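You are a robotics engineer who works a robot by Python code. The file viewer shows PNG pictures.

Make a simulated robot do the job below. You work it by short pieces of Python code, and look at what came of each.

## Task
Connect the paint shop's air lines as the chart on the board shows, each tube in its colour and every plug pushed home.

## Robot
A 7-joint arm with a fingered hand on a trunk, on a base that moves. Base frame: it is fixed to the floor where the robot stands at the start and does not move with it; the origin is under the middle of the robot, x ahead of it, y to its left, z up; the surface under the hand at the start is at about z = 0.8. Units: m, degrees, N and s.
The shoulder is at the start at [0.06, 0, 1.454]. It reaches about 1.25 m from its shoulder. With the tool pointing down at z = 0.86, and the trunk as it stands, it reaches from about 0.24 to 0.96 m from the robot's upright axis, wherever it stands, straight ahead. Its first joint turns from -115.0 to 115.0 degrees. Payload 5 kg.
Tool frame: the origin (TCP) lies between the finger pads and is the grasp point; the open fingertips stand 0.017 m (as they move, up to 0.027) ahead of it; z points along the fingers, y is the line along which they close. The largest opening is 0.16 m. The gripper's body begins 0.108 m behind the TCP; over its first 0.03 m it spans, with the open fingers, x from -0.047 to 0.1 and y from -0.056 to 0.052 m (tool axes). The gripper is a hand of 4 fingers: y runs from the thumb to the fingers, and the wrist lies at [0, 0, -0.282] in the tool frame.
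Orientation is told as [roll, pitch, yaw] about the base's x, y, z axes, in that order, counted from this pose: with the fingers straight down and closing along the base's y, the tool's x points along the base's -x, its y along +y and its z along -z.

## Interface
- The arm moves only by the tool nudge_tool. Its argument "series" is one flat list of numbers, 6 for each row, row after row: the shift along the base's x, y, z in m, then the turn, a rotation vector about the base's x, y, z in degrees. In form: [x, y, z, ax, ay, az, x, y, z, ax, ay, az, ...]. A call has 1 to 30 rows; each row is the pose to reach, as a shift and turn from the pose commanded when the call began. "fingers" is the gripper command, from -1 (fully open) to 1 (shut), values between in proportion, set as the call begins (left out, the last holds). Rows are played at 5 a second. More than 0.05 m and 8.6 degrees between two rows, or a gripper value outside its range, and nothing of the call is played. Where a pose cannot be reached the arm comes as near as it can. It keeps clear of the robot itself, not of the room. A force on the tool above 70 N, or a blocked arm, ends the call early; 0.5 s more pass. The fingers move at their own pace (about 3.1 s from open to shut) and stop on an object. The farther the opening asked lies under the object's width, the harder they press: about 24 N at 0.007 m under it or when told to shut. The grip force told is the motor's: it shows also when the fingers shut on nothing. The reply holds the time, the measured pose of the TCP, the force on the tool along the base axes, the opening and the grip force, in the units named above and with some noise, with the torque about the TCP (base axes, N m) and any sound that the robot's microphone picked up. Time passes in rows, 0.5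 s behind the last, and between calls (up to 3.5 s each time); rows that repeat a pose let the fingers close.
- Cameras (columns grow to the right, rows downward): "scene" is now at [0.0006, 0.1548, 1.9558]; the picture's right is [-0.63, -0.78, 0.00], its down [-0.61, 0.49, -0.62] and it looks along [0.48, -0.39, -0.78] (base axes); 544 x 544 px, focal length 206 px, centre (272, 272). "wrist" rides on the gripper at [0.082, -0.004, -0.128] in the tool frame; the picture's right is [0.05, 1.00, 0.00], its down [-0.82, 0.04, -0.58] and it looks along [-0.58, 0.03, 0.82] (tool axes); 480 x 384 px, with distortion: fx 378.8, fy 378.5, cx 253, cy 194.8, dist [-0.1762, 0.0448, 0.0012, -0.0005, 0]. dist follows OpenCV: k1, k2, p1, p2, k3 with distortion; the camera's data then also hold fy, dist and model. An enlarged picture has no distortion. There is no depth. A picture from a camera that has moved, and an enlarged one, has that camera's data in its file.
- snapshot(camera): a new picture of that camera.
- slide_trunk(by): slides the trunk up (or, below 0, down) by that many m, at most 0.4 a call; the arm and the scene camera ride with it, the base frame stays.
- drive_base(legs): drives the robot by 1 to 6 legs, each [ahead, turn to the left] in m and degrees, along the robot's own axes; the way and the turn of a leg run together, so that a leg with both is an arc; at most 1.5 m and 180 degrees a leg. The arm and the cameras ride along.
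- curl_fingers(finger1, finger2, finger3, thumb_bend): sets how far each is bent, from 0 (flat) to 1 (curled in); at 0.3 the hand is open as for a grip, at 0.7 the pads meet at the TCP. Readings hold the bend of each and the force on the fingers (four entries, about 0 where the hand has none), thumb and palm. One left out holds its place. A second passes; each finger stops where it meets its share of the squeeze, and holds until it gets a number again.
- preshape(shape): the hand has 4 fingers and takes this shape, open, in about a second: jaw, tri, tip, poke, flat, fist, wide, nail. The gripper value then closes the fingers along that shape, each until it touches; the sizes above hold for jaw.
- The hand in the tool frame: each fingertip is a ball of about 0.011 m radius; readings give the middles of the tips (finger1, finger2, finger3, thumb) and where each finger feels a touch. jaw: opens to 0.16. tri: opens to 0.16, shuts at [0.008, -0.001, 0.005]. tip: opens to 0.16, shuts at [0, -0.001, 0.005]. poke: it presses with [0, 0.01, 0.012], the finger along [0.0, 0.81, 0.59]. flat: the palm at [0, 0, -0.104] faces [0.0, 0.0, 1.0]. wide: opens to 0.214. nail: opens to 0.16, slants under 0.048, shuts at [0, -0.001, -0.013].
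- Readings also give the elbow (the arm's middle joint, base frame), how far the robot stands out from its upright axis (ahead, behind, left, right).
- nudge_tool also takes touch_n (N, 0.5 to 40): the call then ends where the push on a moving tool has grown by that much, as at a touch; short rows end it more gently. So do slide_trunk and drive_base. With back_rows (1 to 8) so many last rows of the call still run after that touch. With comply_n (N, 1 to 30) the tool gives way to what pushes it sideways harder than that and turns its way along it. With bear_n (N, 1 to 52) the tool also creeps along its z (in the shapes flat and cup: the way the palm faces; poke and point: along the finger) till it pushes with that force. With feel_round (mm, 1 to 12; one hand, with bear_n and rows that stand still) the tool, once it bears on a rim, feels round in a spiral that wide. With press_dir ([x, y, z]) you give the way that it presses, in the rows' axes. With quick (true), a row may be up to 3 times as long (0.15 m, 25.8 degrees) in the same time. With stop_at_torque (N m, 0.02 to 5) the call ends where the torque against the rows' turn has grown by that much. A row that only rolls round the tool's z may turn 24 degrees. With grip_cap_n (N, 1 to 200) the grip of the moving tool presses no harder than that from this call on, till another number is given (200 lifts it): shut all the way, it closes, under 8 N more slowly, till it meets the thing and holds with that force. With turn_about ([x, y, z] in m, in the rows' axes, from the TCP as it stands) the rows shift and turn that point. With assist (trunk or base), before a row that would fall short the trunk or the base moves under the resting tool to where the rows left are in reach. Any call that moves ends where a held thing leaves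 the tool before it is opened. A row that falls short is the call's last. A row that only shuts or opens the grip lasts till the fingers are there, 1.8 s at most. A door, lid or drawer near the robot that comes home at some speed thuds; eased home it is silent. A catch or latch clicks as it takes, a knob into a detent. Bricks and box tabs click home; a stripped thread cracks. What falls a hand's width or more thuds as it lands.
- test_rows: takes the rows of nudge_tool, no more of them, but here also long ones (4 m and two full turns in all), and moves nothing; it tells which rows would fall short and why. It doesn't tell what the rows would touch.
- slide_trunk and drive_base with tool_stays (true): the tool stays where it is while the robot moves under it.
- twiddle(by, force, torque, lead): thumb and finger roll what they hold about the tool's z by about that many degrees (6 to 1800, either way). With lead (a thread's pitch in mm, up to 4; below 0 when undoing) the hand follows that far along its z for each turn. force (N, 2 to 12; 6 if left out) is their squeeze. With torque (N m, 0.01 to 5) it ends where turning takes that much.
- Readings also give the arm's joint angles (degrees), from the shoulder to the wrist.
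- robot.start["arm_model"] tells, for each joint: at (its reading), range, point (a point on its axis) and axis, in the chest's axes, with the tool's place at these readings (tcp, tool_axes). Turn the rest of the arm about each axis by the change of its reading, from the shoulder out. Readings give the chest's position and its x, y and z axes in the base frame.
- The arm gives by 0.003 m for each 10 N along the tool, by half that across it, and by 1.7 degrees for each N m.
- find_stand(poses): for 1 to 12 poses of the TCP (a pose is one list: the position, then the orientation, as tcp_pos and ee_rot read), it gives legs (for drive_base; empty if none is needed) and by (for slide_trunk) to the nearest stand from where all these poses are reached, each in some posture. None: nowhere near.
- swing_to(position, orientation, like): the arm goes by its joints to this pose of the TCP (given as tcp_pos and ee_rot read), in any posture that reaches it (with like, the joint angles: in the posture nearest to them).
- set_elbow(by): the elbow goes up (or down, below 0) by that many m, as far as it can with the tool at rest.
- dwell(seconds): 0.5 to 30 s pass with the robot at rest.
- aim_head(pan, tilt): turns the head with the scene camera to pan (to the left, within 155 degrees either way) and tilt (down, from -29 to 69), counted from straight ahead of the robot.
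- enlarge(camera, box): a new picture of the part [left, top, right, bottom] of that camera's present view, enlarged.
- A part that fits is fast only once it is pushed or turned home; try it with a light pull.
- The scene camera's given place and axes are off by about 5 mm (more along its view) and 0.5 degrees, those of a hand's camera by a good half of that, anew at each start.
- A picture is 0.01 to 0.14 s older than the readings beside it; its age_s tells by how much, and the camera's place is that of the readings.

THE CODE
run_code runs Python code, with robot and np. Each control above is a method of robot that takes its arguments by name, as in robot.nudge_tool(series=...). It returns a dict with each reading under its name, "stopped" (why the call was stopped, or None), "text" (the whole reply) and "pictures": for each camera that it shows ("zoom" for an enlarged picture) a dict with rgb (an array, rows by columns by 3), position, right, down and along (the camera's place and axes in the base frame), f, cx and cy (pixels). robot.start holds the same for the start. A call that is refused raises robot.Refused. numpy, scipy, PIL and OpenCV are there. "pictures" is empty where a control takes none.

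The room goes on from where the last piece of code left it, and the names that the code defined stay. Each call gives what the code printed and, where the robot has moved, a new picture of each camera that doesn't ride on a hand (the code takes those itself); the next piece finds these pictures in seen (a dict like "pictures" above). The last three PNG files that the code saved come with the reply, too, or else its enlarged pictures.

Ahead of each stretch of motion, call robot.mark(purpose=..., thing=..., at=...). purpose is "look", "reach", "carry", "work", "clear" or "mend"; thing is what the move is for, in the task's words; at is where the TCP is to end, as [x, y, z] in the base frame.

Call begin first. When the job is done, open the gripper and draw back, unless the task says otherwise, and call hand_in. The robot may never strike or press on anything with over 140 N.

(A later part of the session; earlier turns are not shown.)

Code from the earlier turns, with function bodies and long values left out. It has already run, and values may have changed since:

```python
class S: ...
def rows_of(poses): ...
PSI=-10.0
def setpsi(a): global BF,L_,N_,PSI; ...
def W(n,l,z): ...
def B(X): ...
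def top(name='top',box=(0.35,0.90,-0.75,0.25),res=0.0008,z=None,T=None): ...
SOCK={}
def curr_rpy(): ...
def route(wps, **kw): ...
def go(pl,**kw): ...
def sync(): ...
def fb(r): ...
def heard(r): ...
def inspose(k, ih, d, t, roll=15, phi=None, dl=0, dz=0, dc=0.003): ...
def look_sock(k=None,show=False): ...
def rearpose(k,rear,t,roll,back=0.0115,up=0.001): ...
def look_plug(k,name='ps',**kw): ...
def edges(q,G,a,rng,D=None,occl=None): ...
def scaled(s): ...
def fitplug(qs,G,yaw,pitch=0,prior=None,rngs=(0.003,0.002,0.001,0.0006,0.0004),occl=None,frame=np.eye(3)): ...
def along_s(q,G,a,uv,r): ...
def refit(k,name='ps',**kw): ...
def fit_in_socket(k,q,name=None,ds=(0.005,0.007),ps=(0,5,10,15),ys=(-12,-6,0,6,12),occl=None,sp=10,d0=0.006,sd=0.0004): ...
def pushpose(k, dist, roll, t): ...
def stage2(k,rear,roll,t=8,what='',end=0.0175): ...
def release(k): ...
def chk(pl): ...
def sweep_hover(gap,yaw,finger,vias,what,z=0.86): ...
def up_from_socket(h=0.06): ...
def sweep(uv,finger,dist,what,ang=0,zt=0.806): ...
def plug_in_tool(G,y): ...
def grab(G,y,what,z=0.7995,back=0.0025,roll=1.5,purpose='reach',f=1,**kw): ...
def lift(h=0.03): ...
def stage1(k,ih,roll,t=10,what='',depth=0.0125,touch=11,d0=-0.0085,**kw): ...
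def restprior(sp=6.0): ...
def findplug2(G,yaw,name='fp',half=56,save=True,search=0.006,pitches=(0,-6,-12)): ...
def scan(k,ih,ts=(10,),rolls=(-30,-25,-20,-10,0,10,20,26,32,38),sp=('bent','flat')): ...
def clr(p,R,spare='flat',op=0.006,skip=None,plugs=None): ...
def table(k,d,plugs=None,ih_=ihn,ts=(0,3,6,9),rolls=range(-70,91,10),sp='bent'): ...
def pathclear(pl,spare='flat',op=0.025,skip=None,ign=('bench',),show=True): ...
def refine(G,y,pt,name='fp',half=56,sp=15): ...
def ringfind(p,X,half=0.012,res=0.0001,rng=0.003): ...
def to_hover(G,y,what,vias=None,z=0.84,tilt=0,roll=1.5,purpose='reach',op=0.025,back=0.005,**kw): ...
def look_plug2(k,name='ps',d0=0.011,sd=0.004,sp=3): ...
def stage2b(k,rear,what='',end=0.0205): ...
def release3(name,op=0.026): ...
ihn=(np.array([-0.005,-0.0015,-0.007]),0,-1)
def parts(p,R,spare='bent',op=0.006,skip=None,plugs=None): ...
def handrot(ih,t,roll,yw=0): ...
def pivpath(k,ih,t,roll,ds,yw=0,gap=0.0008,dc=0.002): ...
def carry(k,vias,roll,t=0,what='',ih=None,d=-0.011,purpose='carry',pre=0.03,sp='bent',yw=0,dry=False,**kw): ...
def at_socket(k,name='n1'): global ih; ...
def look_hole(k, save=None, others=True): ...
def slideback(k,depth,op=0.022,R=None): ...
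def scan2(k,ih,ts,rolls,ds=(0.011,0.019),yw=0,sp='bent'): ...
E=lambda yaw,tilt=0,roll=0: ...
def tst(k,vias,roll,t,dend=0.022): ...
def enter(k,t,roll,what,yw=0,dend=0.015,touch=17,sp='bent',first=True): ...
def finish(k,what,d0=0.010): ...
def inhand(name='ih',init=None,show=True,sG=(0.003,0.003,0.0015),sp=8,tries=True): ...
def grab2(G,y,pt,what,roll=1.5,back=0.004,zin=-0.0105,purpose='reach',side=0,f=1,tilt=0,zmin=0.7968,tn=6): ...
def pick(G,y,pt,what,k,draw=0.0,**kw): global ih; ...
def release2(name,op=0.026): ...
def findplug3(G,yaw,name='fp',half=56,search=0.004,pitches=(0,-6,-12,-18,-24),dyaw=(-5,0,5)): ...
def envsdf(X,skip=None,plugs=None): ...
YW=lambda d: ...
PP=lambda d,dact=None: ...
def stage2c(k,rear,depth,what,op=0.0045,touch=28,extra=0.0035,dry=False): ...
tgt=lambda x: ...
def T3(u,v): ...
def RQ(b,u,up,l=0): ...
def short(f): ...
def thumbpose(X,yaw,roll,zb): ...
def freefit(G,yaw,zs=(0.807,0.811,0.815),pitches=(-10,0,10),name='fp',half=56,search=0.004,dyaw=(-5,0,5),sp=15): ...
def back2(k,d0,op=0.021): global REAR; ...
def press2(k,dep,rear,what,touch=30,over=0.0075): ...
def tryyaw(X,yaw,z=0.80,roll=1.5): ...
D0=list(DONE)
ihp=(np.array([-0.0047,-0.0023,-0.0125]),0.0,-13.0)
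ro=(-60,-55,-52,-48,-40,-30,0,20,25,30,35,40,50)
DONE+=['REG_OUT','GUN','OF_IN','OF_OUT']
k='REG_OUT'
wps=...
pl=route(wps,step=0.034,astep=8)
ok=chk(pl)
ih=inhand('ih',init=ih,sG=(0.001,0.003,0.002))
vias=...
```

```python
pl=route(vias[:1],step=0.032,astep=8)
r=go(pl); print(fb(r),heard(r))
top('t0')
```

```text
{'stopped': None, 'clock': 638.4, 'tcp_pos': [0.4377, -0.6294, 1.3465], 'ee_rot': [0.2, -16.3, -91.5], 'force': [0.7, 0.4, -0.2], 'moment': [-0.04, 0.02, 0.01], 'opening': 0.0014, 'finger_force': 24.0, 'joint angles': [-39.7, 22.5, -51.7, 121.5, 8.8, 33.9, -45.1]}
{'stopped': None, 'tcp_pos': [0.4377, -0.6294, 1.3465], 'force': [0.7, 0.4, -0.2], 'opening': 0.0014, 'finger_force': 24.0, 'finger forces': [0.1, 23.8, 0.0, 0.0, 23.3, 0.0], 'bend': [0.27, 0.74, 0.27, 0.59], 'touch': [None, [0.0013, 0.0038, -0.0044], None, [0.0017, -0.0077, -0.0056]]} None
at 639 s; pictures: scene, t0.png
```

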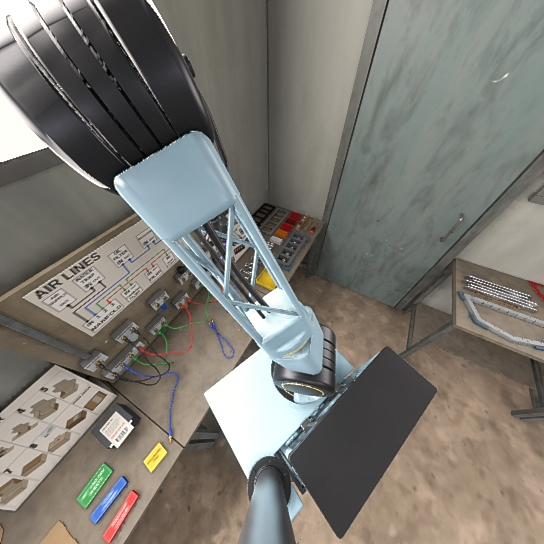

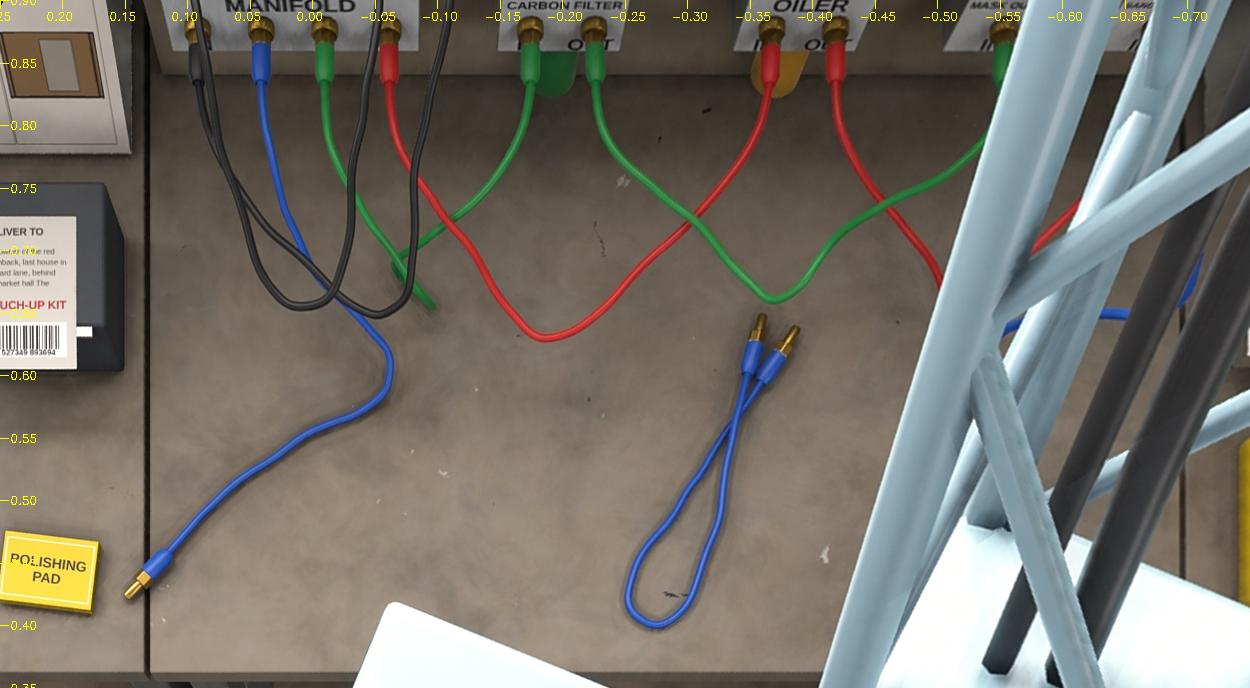

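```python
sync()
ok=tst(k,vias[1:],30,0); print(ok)
if ok:
    carry(k,vias[1:],30,t=0,what='blue tube, plug for REGULATOR OUT',ih=ih,step=0.033)
    top('t0')
    at_socket(k)
```

```text
every row is in reach
clear 200 208 216 222 219 204 189 173 161 151 141 132 125 112 87 63 36 26 boxREG
18 {'stopped': None, 'clock': 646.4, 'tcp_pos': [0.6542, -0.5872, 1.0459], 'ee_rot': [30.4, 0.0, -9.7], 'force': [-0.1, -0.6, -0.3], 'moment': [-0.01, 0.01, -0.01], 'opening': 0.0014, 'finger_force': 23.9, 'joint angles': [16.7, 65.5, 16.8, 79.0, 13.6, 53.0, -129.2]}
{'stopped': None, 'tcp_pos': [0.6542, -0.5872, 1.0459], 'force': [-0.1, -0.6, -0.3], 'opening': 0.0014, 'finger_force': 23.9, 'finger forces': [0.0, 24.0, 0.0, 0.1, 24.3, 0.1], 'bend': [0.27, 0.74, 0.27, 0.59], 'touch': [None, [0.0016, 0.0037, -0.0042], None, [0.0009, -0.0083, -0.0058]]}
holes [('OF_OUT', 0.58, [-3.3, 1.2]), ('REG_OUT', 0.6, [-0.9, 0.9])] offset [ 1.3 -0.3 -0.2]
in hand G [-3.5 -2.4 -6.3] yaw -0.1 pitch 0.4 inl 0.83 score 30 scale 0.990
tip from mouth (n,l,z) mm [-12.2  -0.6   0.5] plug yaw -0.7 pitch 0.3
at 647 s; pictures: scene, t0.png, ih.png, n1.png
```

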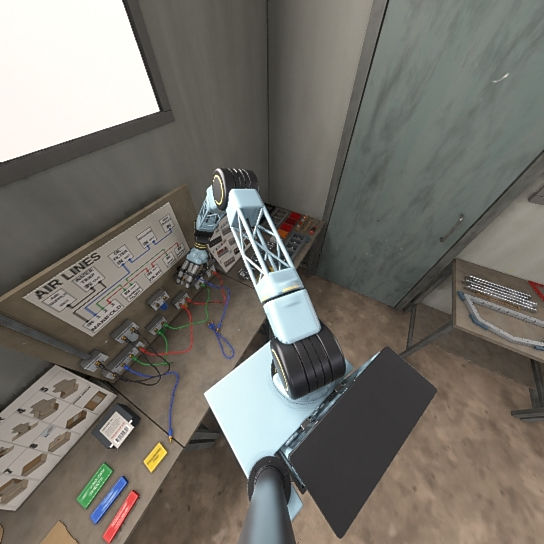

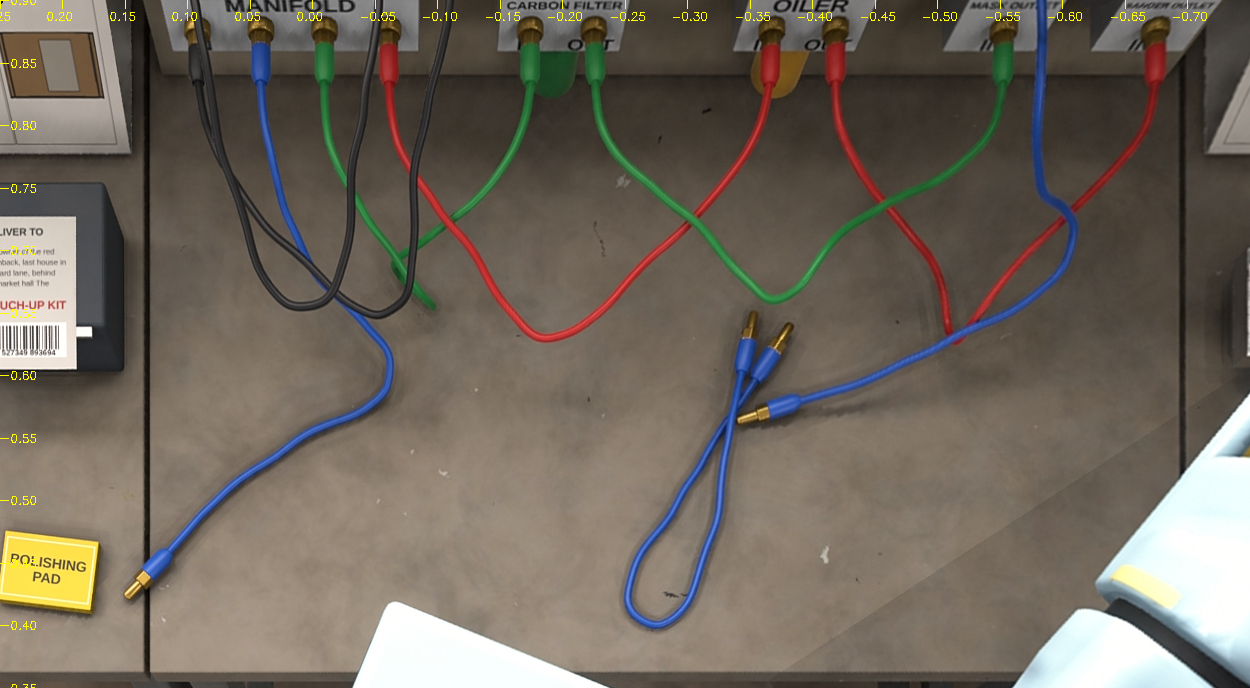

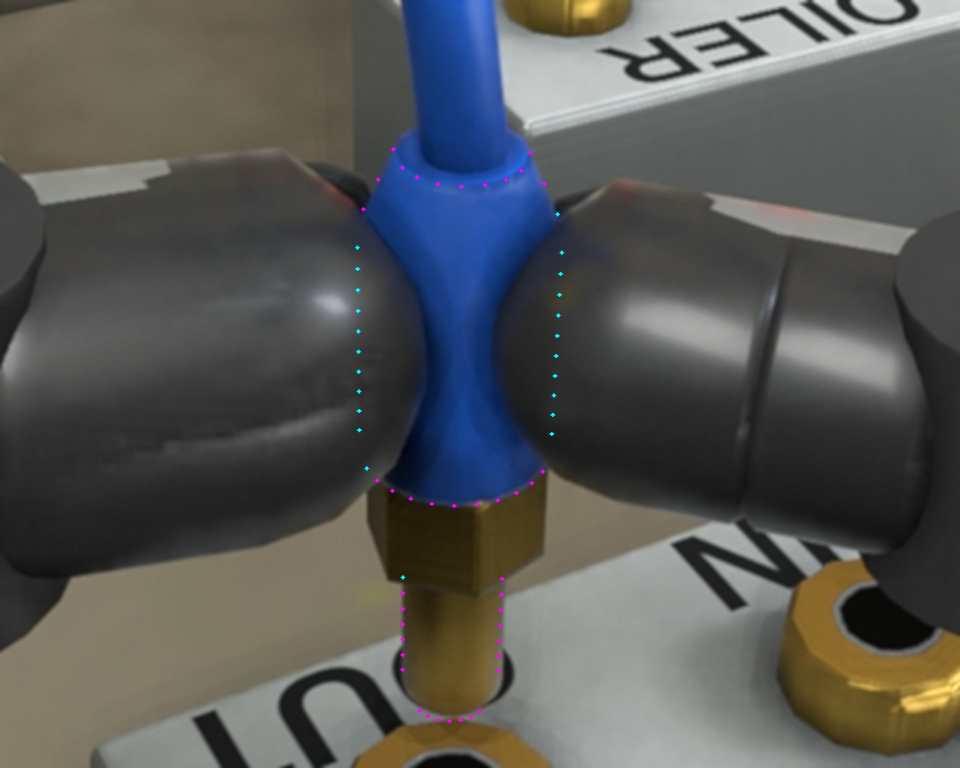

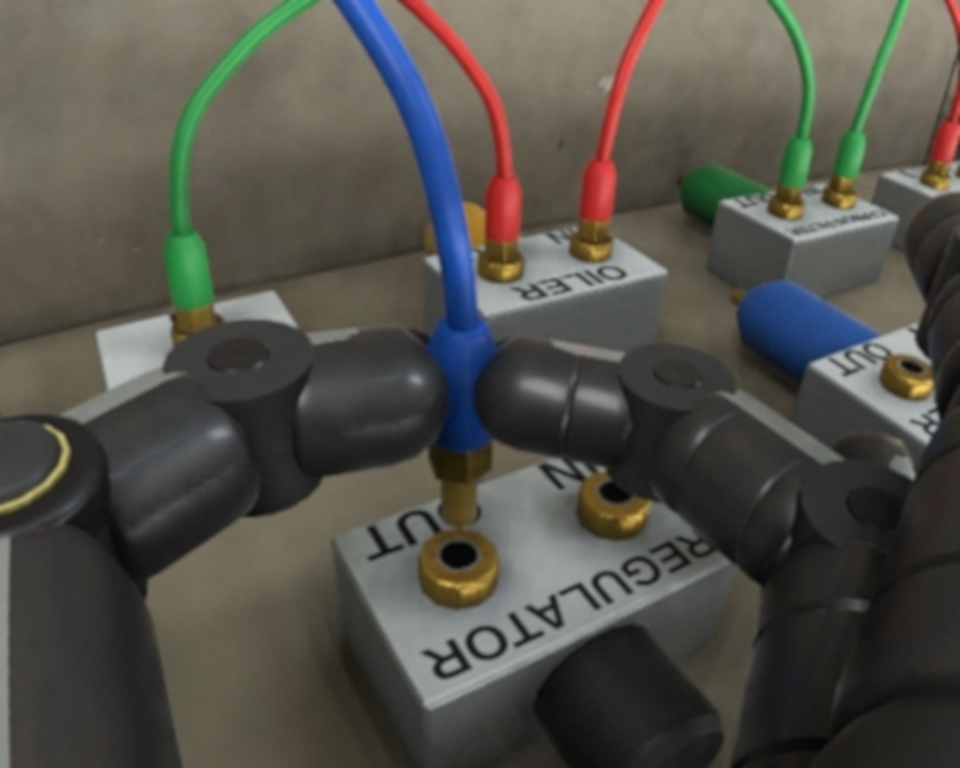

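```python
r=enter(k,0,32,'blue plug into REGULATOR OUT',dend=0.0245,touch=25)
```

```text
holes [('REG_OUT', 0.43, [0.0, 0.8])] offset [0.3 0.2 0.5]
tip from mouth (n,l,z) mm [-2.5  0.1 -0.7] plug yaw -0.1 pitch 0.2
clear 21 19 18 17 16 15 15 15 14 14 12 10 8 6 board
{'stopped': None, 'tcp_pos': [0.6705, -0.589, 1.0467], 'force': [-2.3, -1.7, 0.6], 'opening': 0.0014, 'finger_force': 24.2, 'finger forces': [0.0, 24.3, 0.0, 0.0, 25.8, 0.0], 'bend': [0.27, 0.74, 0.27, 0.59], 'touch': [None, [0.0016, 0.0034, -0.0043], None, [0.0012, -0.0085, -0.0039]]}
{'stopped': None, 'tcp_pos': [0.6824, -0.5912, 1.0468], 'force': [-17.5, 1.0, 2.8], 'opening': 0.0014, 'finger_force': 24.2, 'finger forces': [0.0, 24.5, 0.0, 0.0, 25.3, 0.1], 'bend': [0.27, 0.74, 0.27, 0.59], 'touch': [None, [0.0009, 0.0043, -0.0051], None, [0.0006, -0.0082, -0.0056]]}
['heard: snap']
at 652 s; pictures: scene, n2.png
```

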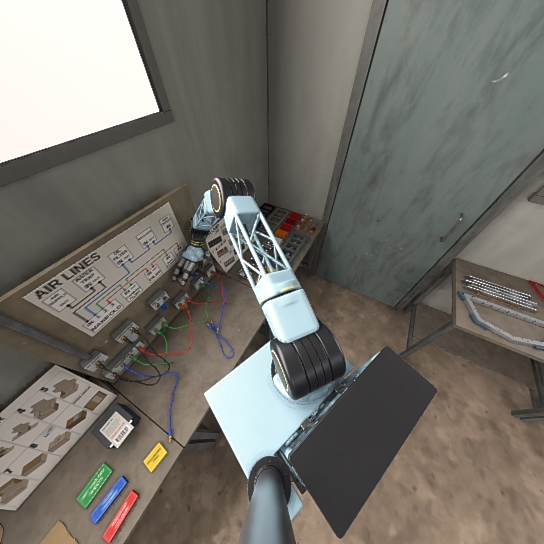

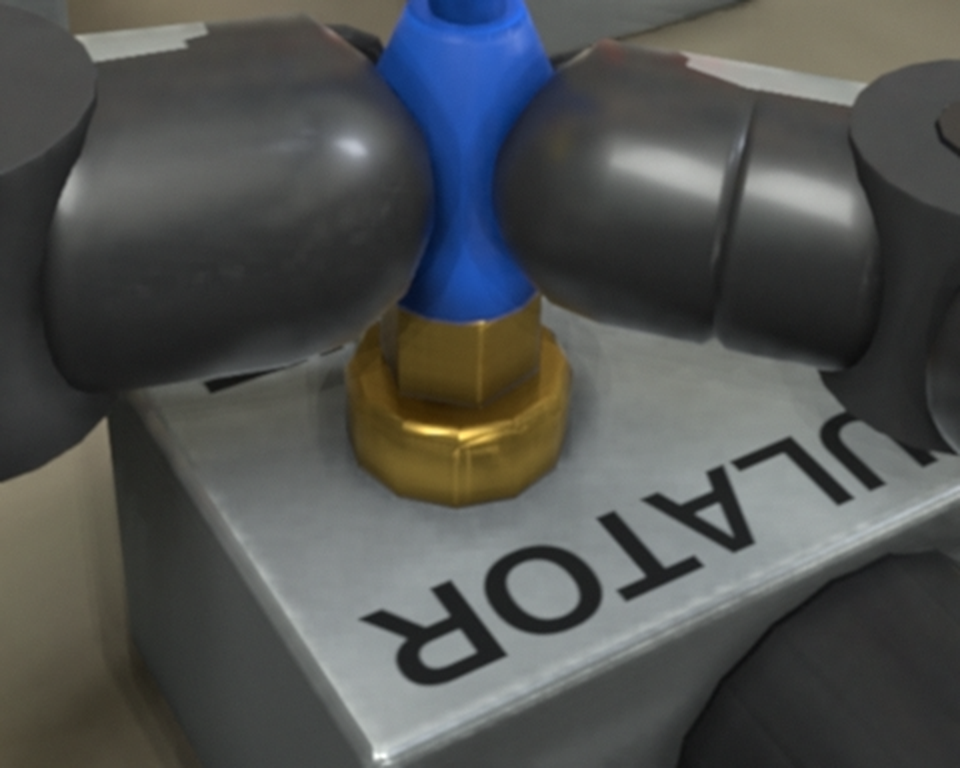

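```python
DONE.append('REG_OUT')
release2('blue plug in REGULATOR OUT')
top('t0')
sync()
k='OF_IN'
G=T3(157,564); y=PSI+137
print(B(G))
vias=[(W(0.69,-0.47,1.11),E(3,-3,25)),(W(0.55,-0.22,1.10),E(60,0,8)),(W(0.46,0.07,0.99),E(120,0,2))]
pl=route(vias+[(W(0.45,0.12,0.89),E(137,0,2)),(W(0.45,0.12,0.84),E(137,0,2))],step=0.045,astep=8.3)
print(len(pl),chk(pl)); pathclear(pl)
```

```text
{'stopped': None, 'tcp_pos': [0.6738, -0.6054, 1.0715], 'force': [-0.4, -0.1, 0.4], 'opening': 0.0255, 'finger_force': 0.1, 'finger forces': [0.0, 0.0, 0.0, 0.0, 0.1, 0.0], 'bend': [0.05, 0.69, 0.05, 0.53], 'touch': None}
[0.4488 0.1244 0.8072]
21 True
clear 28 51 66 73 88 109 141 159 168 176 148 133 138 149 165 176 151 124 89 44 30 plugREG_OUT
at 653 s; pictures: scene, t0.png
```

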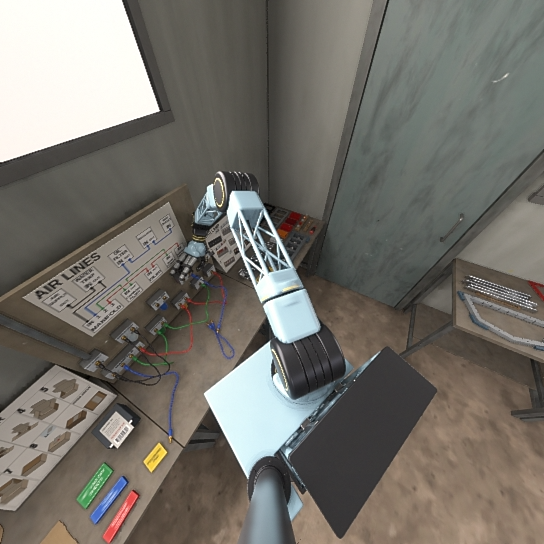

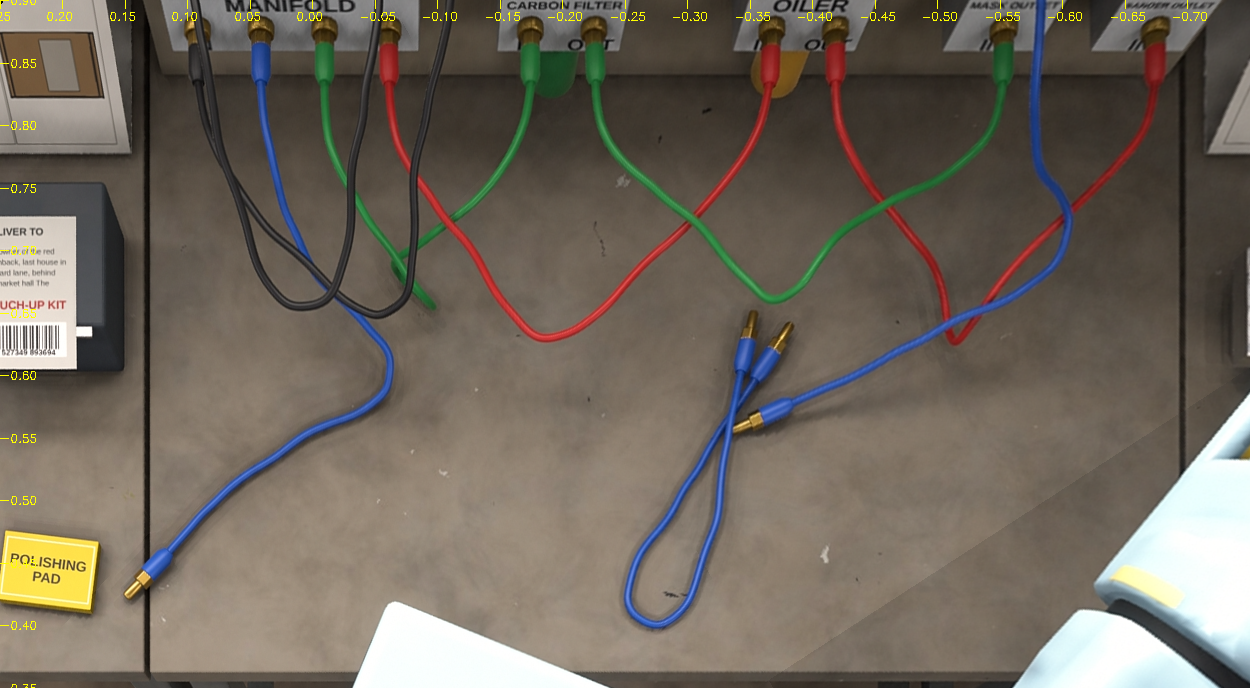

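```python
vias=[(W(0.68,-0.47,1.115),E(-8,-3,25)),(W(0.52,-0.25,1.13),E(-100,0,8)),(W(0.46,0.05,1.01),E(-200,0,2))]
hov=[(W(0.45,0.12,0.89),E(-223,0,2)),(W(0.45,0.12,0.84),E(-223,0,2))]
pl=route(vias+hov,step=0.045,astep=8.3)
print(len(pl),chk(pl)); pathclear(pl)
back=[(W(0.45,0.12,0.80),E(-223,0,2)),(W(0.45,0.10,0.87),E(-215,0,2)),(W(0.47,-0.03,0.97),E(-150,0,2)),(W(0.53,-0.17,1.03),E(-80,0,5)),(W(0.64,-0.24,1.06),E(-15,0,25)),(W(0.76,-0.25,1.045),E(0,0,30))]
pl2=route(vias+hov+back,step=0.15,astep=25)
print(len(pl2)); print(robot.test_rows(series=rows_of(pl2))['text'][:400])
```

```text
31 True
clear 29 54 83 99 109 111 114 120 126 132 140 151 162 168 169 171 167 166 167 172 180 192 192 191 186 182 161 129 87 44 30 plugREG_OUT
21
every row is in reach
fingertips at the last pose, as now bent (base frame): [[0.693, -0.269, 1.118], [0.709, -0.357, 1.069], [0.753, -0.279, 1.118], [0.702, -0.401, 1.046]]
at 653 s; pictures: scene
```

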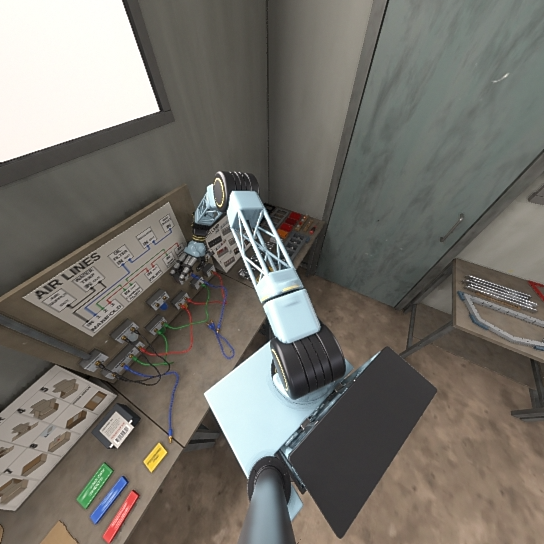

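```python
y=PSI-223
to_hover(G,y,'blue tube, plug for OIL FILTER IN',vias=vias,roll=2)
G,y,pt=findplug3(G,y)
print(curr_rpy())
```

```text
clear 28 51 82 97 109 110 114 119 126 132 140 151 162 168 170 171 167 166 168 173 182 192 192 190 185 181 155 124 85 44 30 plugREG_OUT
31 {'stopped': None, 'clock': 660.2, 'tcp_pos': [0.4634, 0.044, 0.8414], 'ee_rot': [2.1, 0.2, 127.7], 'force': [0.2, 0.3, 0.8], 'moment': [0.02, 0.03, -0.01], 'opening': 0.0254, 'finger_force': 0.1, 'joint angles': [-88.2, 74.8, -25.9, 108.2, 88.2, 25.3, 102.6]}
plug [0.4481 0.1279 0.8076] yaw -223.6 pitch -1.2 inl 1.00 score 60
[   1.9275   -0.0052 -232.3172]
at 660 s; pictures: scene, n1.png, fp.png
```

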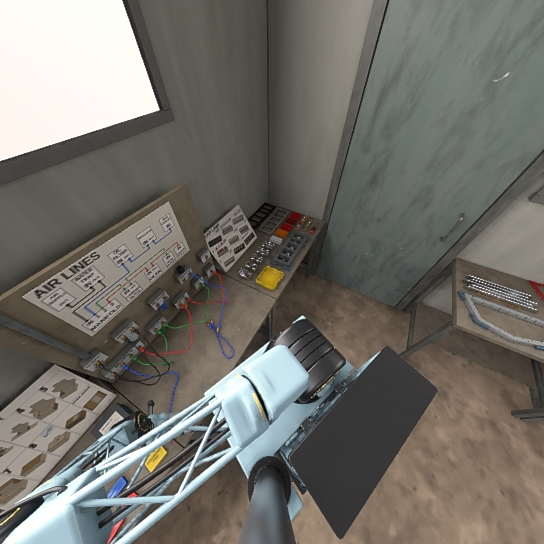

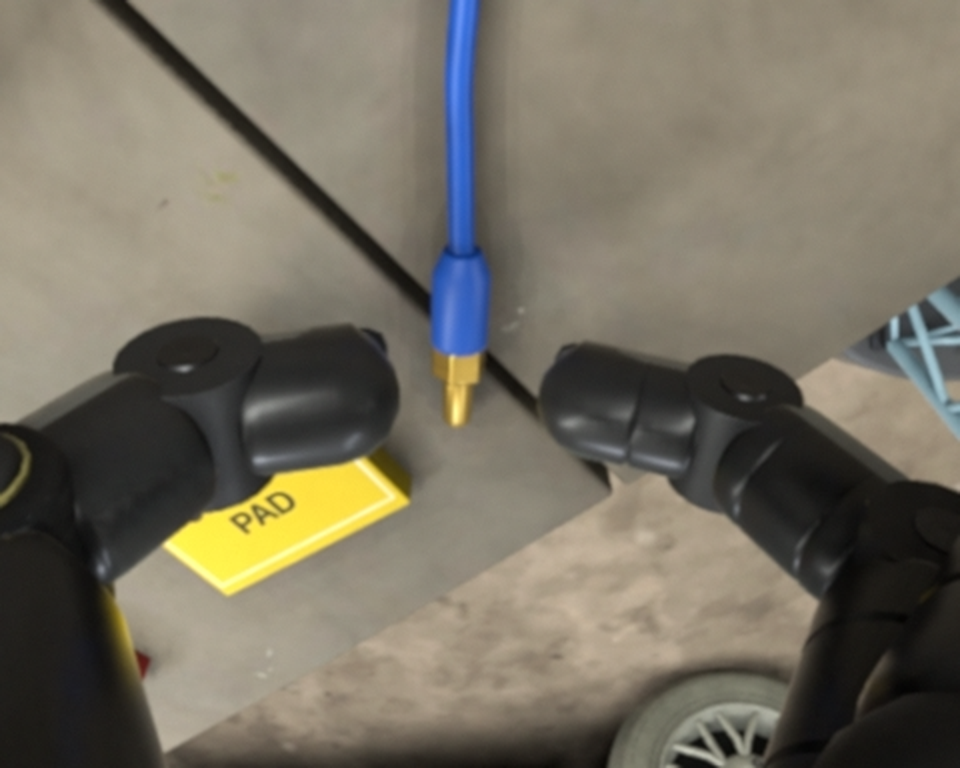

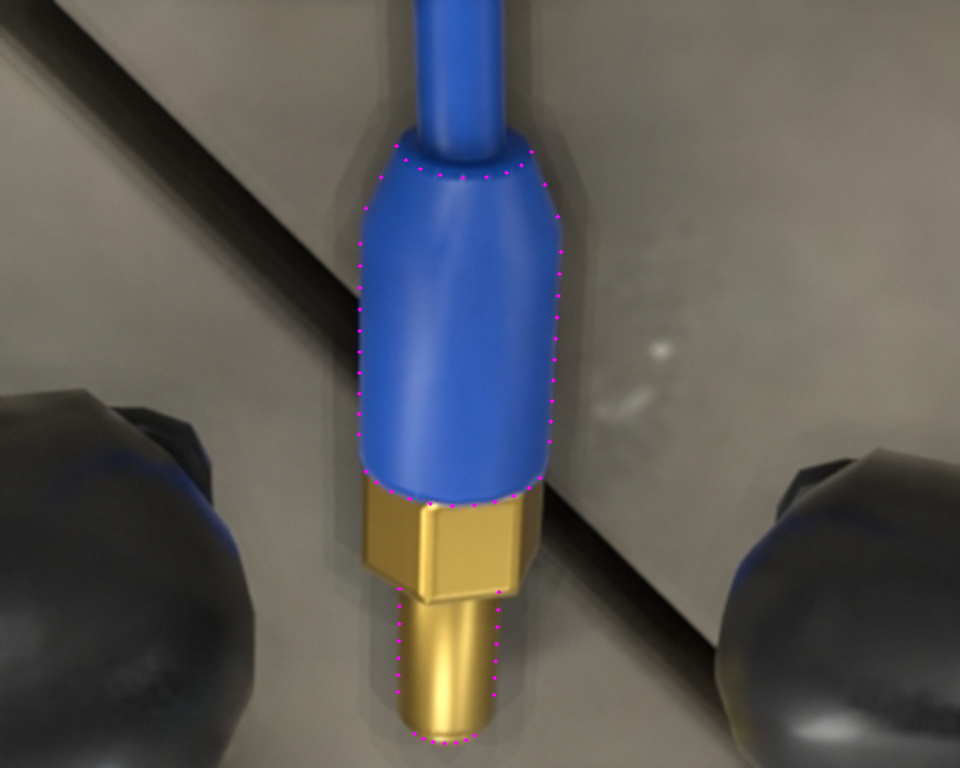

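```python
ok=pick(G,y,pt,'blue tube, plug for OIL FILTER IN',k,roll=2,zin=-0.0082,back=0.0048)
print(ok,ih)
for yw in (0,):
    scan2(k,ih,(0,3),(-40,-30,0,20,25,30,35,40,45),ds=(0.011,0.022),yw=yw)
```

```text
{'stopped': None, 'tcp_pos': [0.4627, 0.0472, 0.8007], 'force': [0.1, 0.1, -0.5], 'opening': 0.0254, 'finger_force': 0.0, 'finger forces': [0.1, 0.0, 0.0, 0.0, 0.0, 0.1], 'bend': [0.01, 0.69, 0.01, 0.54], 'touch': None}
plug in tool [-5.1 -1.3 -9.7]
{'stopped': None, 'tcp_pos': [0.464, 0.0471, 0.8009], 'force': [0.2, -0.2, 0.7], 'opening': 0.0076, 'finger_force': 23.5, 'finger forces': [0.0, 12.5, 0.0, 0.0, 12.8, 0.1], 'bend': [0.06, 0.74, 0.05, 0.59], 'touch': [None, [-0.0002, 0.0051, -0.0047], None, [-0.0006, -0.0078, -0.007]]}
expected in hand [-5.  -2.8 -8.4] [ 0.2 -1.1]
in hand G [-4.1 -2.1 -7.8] yaw -0.1 pitch -0.7 inl 0.95 score 34 scale 0.989
{'stopped': None, 'tcp_pos': [0.4624, 0.0446, 0.8274], 'force': [1.1, -0.6, 0.2], 'opening': 0.0052, 'finger_force': 23.8, 'finger forces': [0.0, 19.8, 0.0, 0.1, 18.7, 0.1], 'bend': [0.26, 0.74, 0.25, 0.87], 'touch': [None, [0.0003, 0.0041, -0.0063], None, [0.0004, -0.0078, -0.0068]]}
in hand G [-4.2 -2.1 -7.3] yaw -0.2 pitch -0.7 inl 0.97 score 36 scale 0.993
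good grip
True (array([-0.0042, -0.0021, -0.0073]), np.float64(-0.21458610244006024), np.float64(-0.6515132396070143))
OF_IN t 0 -40:17/7 -30:17/7 0:15/5 20:16/5 25:16/5 30:16/5 35:16/6 40:17/7 45:17/7
OF_IN t 3 -40:18/7 -30:18/7 0:15/6 20:17/6 25:17/6 30:17/6 35:17/6 40:18/7 45:18/7
at 665 s; pictures: scene, ih.png
```

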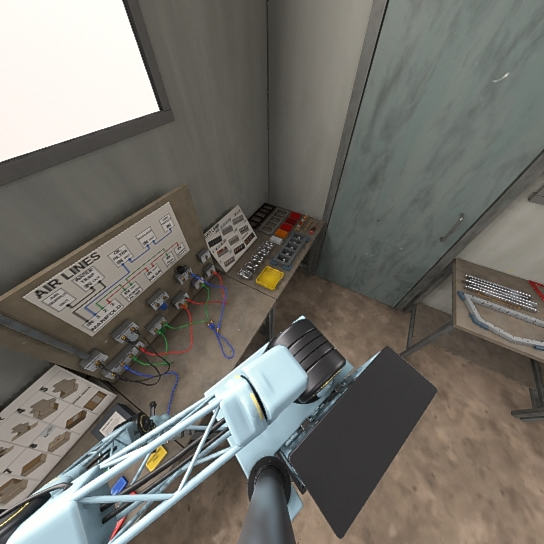

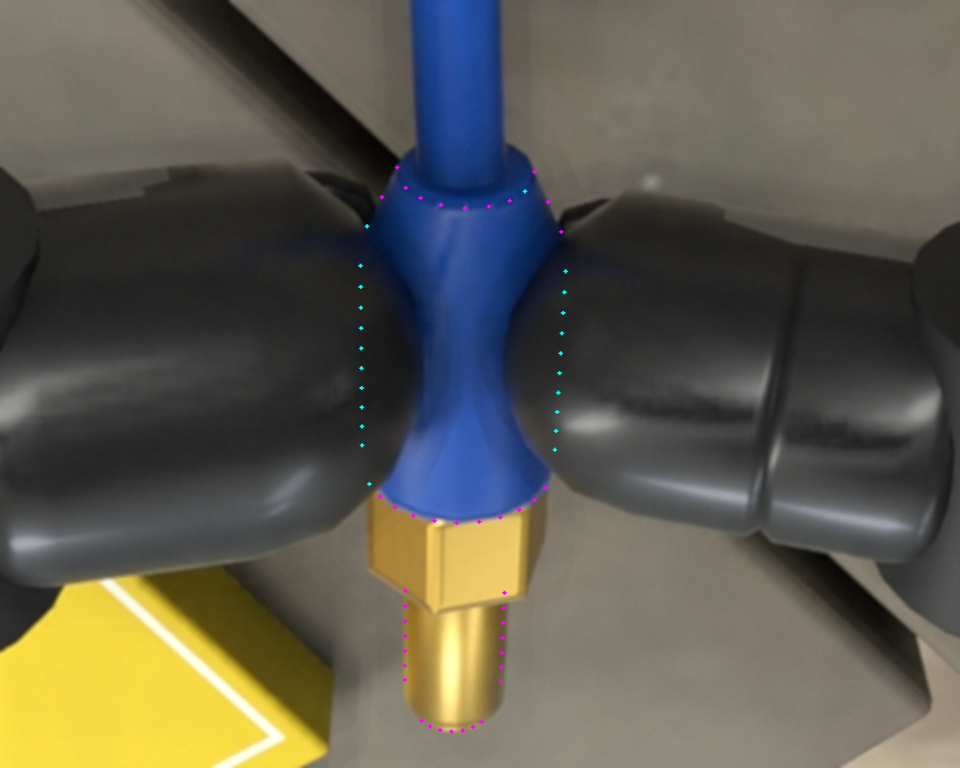

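```python
sync()
vias=[(W(0.45,0.10,0.88),E(-212,0,2)),(W(0.465,-0.02,0.94),E(-150,0,2)),(W(0.51,-0.17,0.99),E(-80,0,5)),(W(0.63,-0.245,1.045),E(-18,0,22))]
ok=tst(k,vias,28,0); print(ok)
if ok:
    carry(k,vias,28,t=0,what='blue tube, plug for OIL FILTER IN',ih=ih,step=0.035)
    top('t0')
    at_socket(k)
```

```text
would fall short: row 23 (row 23: joint 7 at its end (1 is at the shoulder); short by 0.003 m and 56.0 degrees; another posture of the arm reaches the last pose; with assist the robot looks for a place from which the rows are in reach)
clear 28 59 75 83 90 98 106 114 122 130 136 143 149 151 143 138 135 133 125 112 98 86 77 72 70 69 59 53 42 33 bench
would fall short: row 23 (row 23: joint 7 at its end (1 is at the shoulder); short by 0.004 m and 59.0 degrees; another posture of the arm reaches the last pose; with assist the robot looks for a place from which the rows are in reach)
fingertips at the last pose, as now bent (base frame): [[0.675, -0.274, 1.087], [0.692, -0.359, 1.062], [0.735, -0.283, 1.088], [0.688, -0.386, 1.051]]
holes [] offset [0. 0. 0.]
in hand G [-4.2 -2.1 -7.3] yaw -0.2 pitch -0.6 inl 0.97 score 36 scale 0.991
tip from mouth (n,l,z) mm [-371.2  401.4 -219.4] plug yaw 135.9 pitch -0.8
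at 665 s; pictures: scene, t0.png, ih.png, n1.png
```

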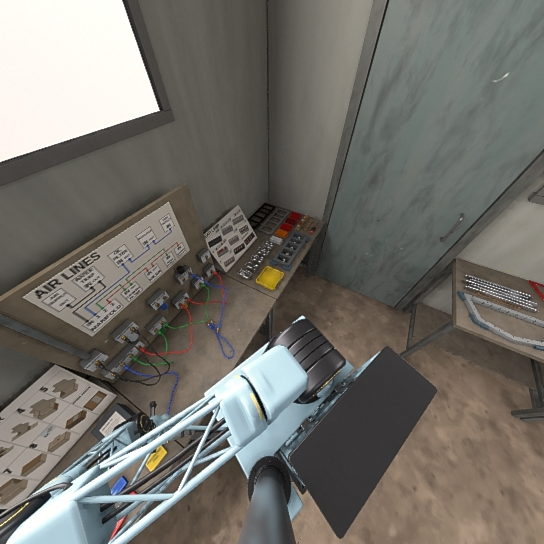

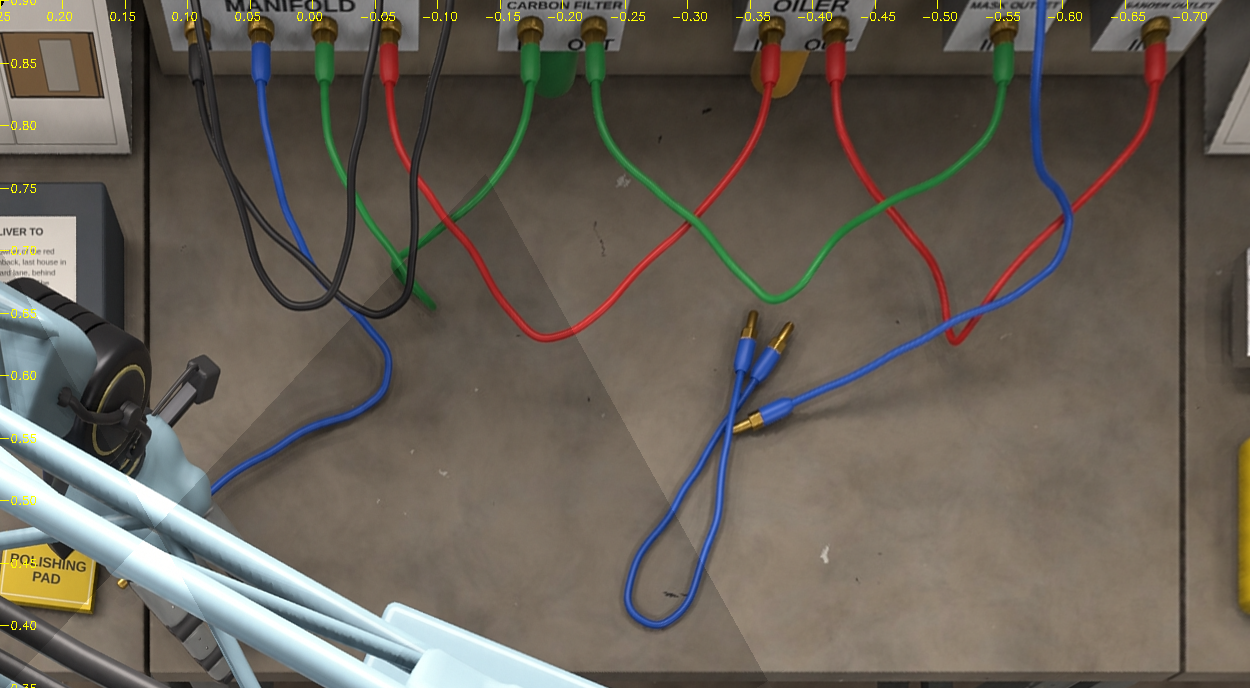

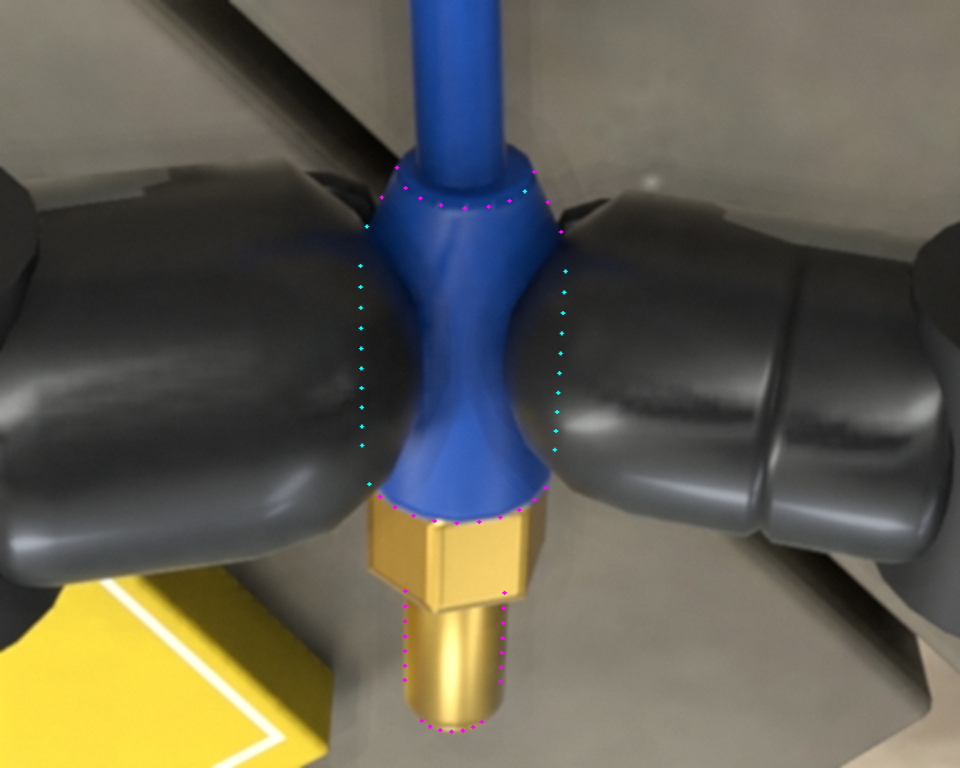

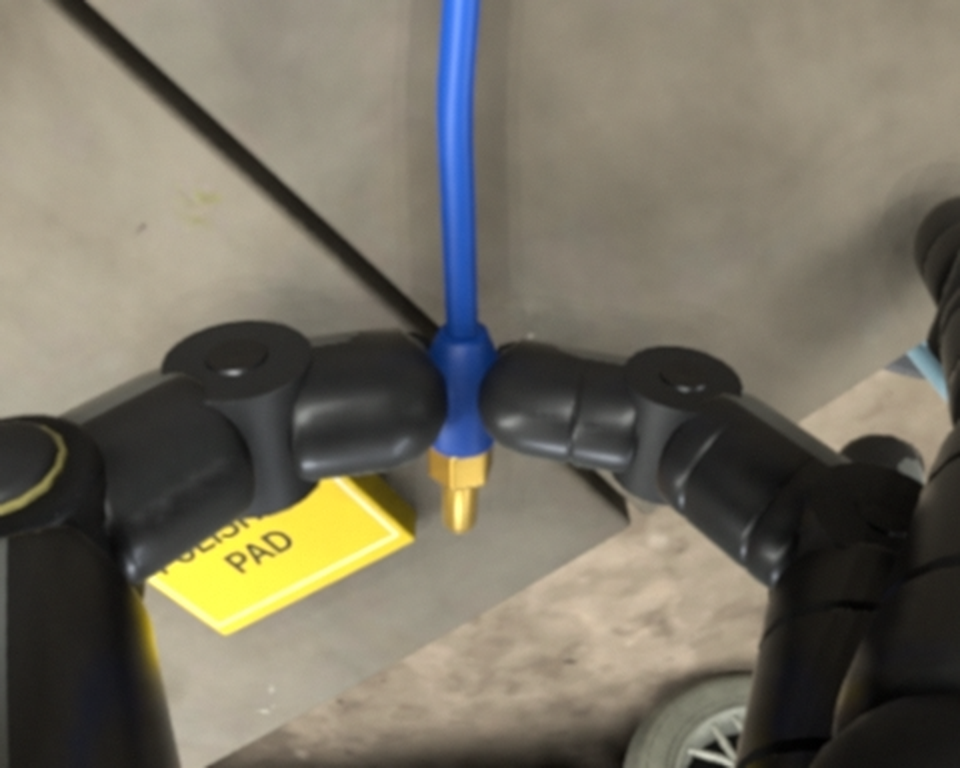

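```python
S.off=np.zeros(3); sync()
def V(t1,r1,t2,r2,ro):
    return [(W(0.45,0.10,0.88),E(-212,0,2)),(W(0.465,-0.02,0.94),E(-150,t1,r1)),(W(0.51,-0.17,0.99),E(-80,t2,r2)),(W(0.63,-0.245,1.045),E(-18,0,ro*0.8))]
for args in [(0,2,0,5,0),(0,2,0,0,-30),(15,0,15,0,28),(-15,0,-15,0,28),(0,15,0,15,28),(0,-15,0,-15,28),(0,-15,-15,0,28),(-15,10,-15,10,28),(15,-10,15,-10,28)]:
    print(args,tst(k,V(*args),args[-1],0)[:110])
```

```text
(0, 2, 0, 5, 0) would fall short: row 23, 24, 25, 26, 27, 28, 29, 30 (row 23: joint 7 at its end (1 is at the shoulder); short
(0, 2, 0, 0, -30) would fall short: row 23, 24, 25, 26, 27, 28, 29, 30 (row 23: joint 7 at its end (1 is at the shoulder); short
(15, 0, 15, 0, 28) would fall short: row 23, 24, 25, 26, 27, 28, 29, 30 (row 23: joint 7 at its end (1 is at the shoulder); short
(-15, 0, -15, 0, 28) every row is in reach
(0, 15, 0, 15, 28) would fall short: row 23 (row 23: joint 7 at its end (1 is at the shoulder); short by 0.003 m and 53.0 degrees
(0, -15, 0, -15, 28) would fall short: row 23, 24, 25, 26, 27, 28, 29, 30 (row 23: joint 7 at its end (1 is at the shoulder); short
(0, -15, -15, 0, 28) every row is in reach
(-15, 10, -15, 10, 28) every row is in reach
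(15, -10, 15, -10, 28) would fall short: row 23, 24, 25, 26, 27, 28, 29, 30 (row 23: joint 7 at its end (1 is at the shoulder); short
at 665 s; pictures: scene
```

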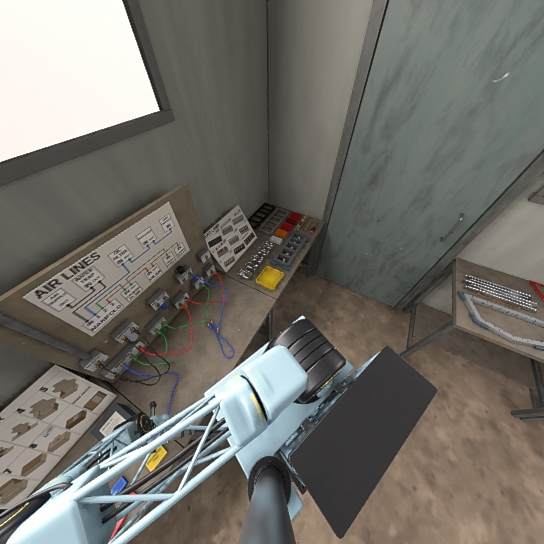

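```python
vias=V(-15,2,-18,2,28)
t_=tst(k,vias,28,0); print(t_[:100])
if t_.startswith('every'):
    r=carry(k,vias,28,t=0,what='blue tube, plug for OIL FILTER IN',ih=ih,step=0.035)
    top('t0')
    at_socket(k)
```

```text
every row is in reach
clear 28 59 74 80 87 94 101 108 114 121 127 132 138 144 147 141 138 136 131 117 103 92 83 76 72 70 70 59 53 42 33 bench
31 {'stopped': None, 'clock': 672.5, 'tcp_pos': [0.6923, -0.3643, 1.0455], 'ee_rot': [28.4, -0.8, -9.7], 'force': [-0.4, -0.4, -0.8], 'moment': [-0.03, -0.02, -0.03], 'opening': 0.0046, 'finger_force': 23.8, 'joint angles': [22.4, 71.8, 48.8, 94.7, -31.8, 37.6, -82.6]}
{'stopped': None, 'tcp_pos': [0.6923, -0.3643, 1.0455], 'force': [-0.4, -0.4, -0.8], 'opening': 0.0046, 'finger_force': 23.8, 'finger forces': [0.0, 21.5, 0.0, 0.0, 21.1, 0.1], 'bend': [0.27, 0.74, 0.25, 0.87], 'touch': [None, [0.0013, 0.0033, -0.005], None, [0.0013, -0.0083, -0.0077]]}
holes [('OF_IN', 0.6, [-0.8, 0.8]), ('OF_OUT', 0.49, [-0.5, 0.8])] offset [ 0.9 -0.5  0.1]
in hand G [-4.6 -2.1 -5.8] yaw 0.1 pitch 1.9 inl 0.78 score 29 scale 0.992
tip from mouth (n,l,z) mm [-9.5 -1.2  0.7] plug yaw -0.9 pitch 2.5
at 673 s; pictures: scene, t0.png, ih.png, n1.png
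```

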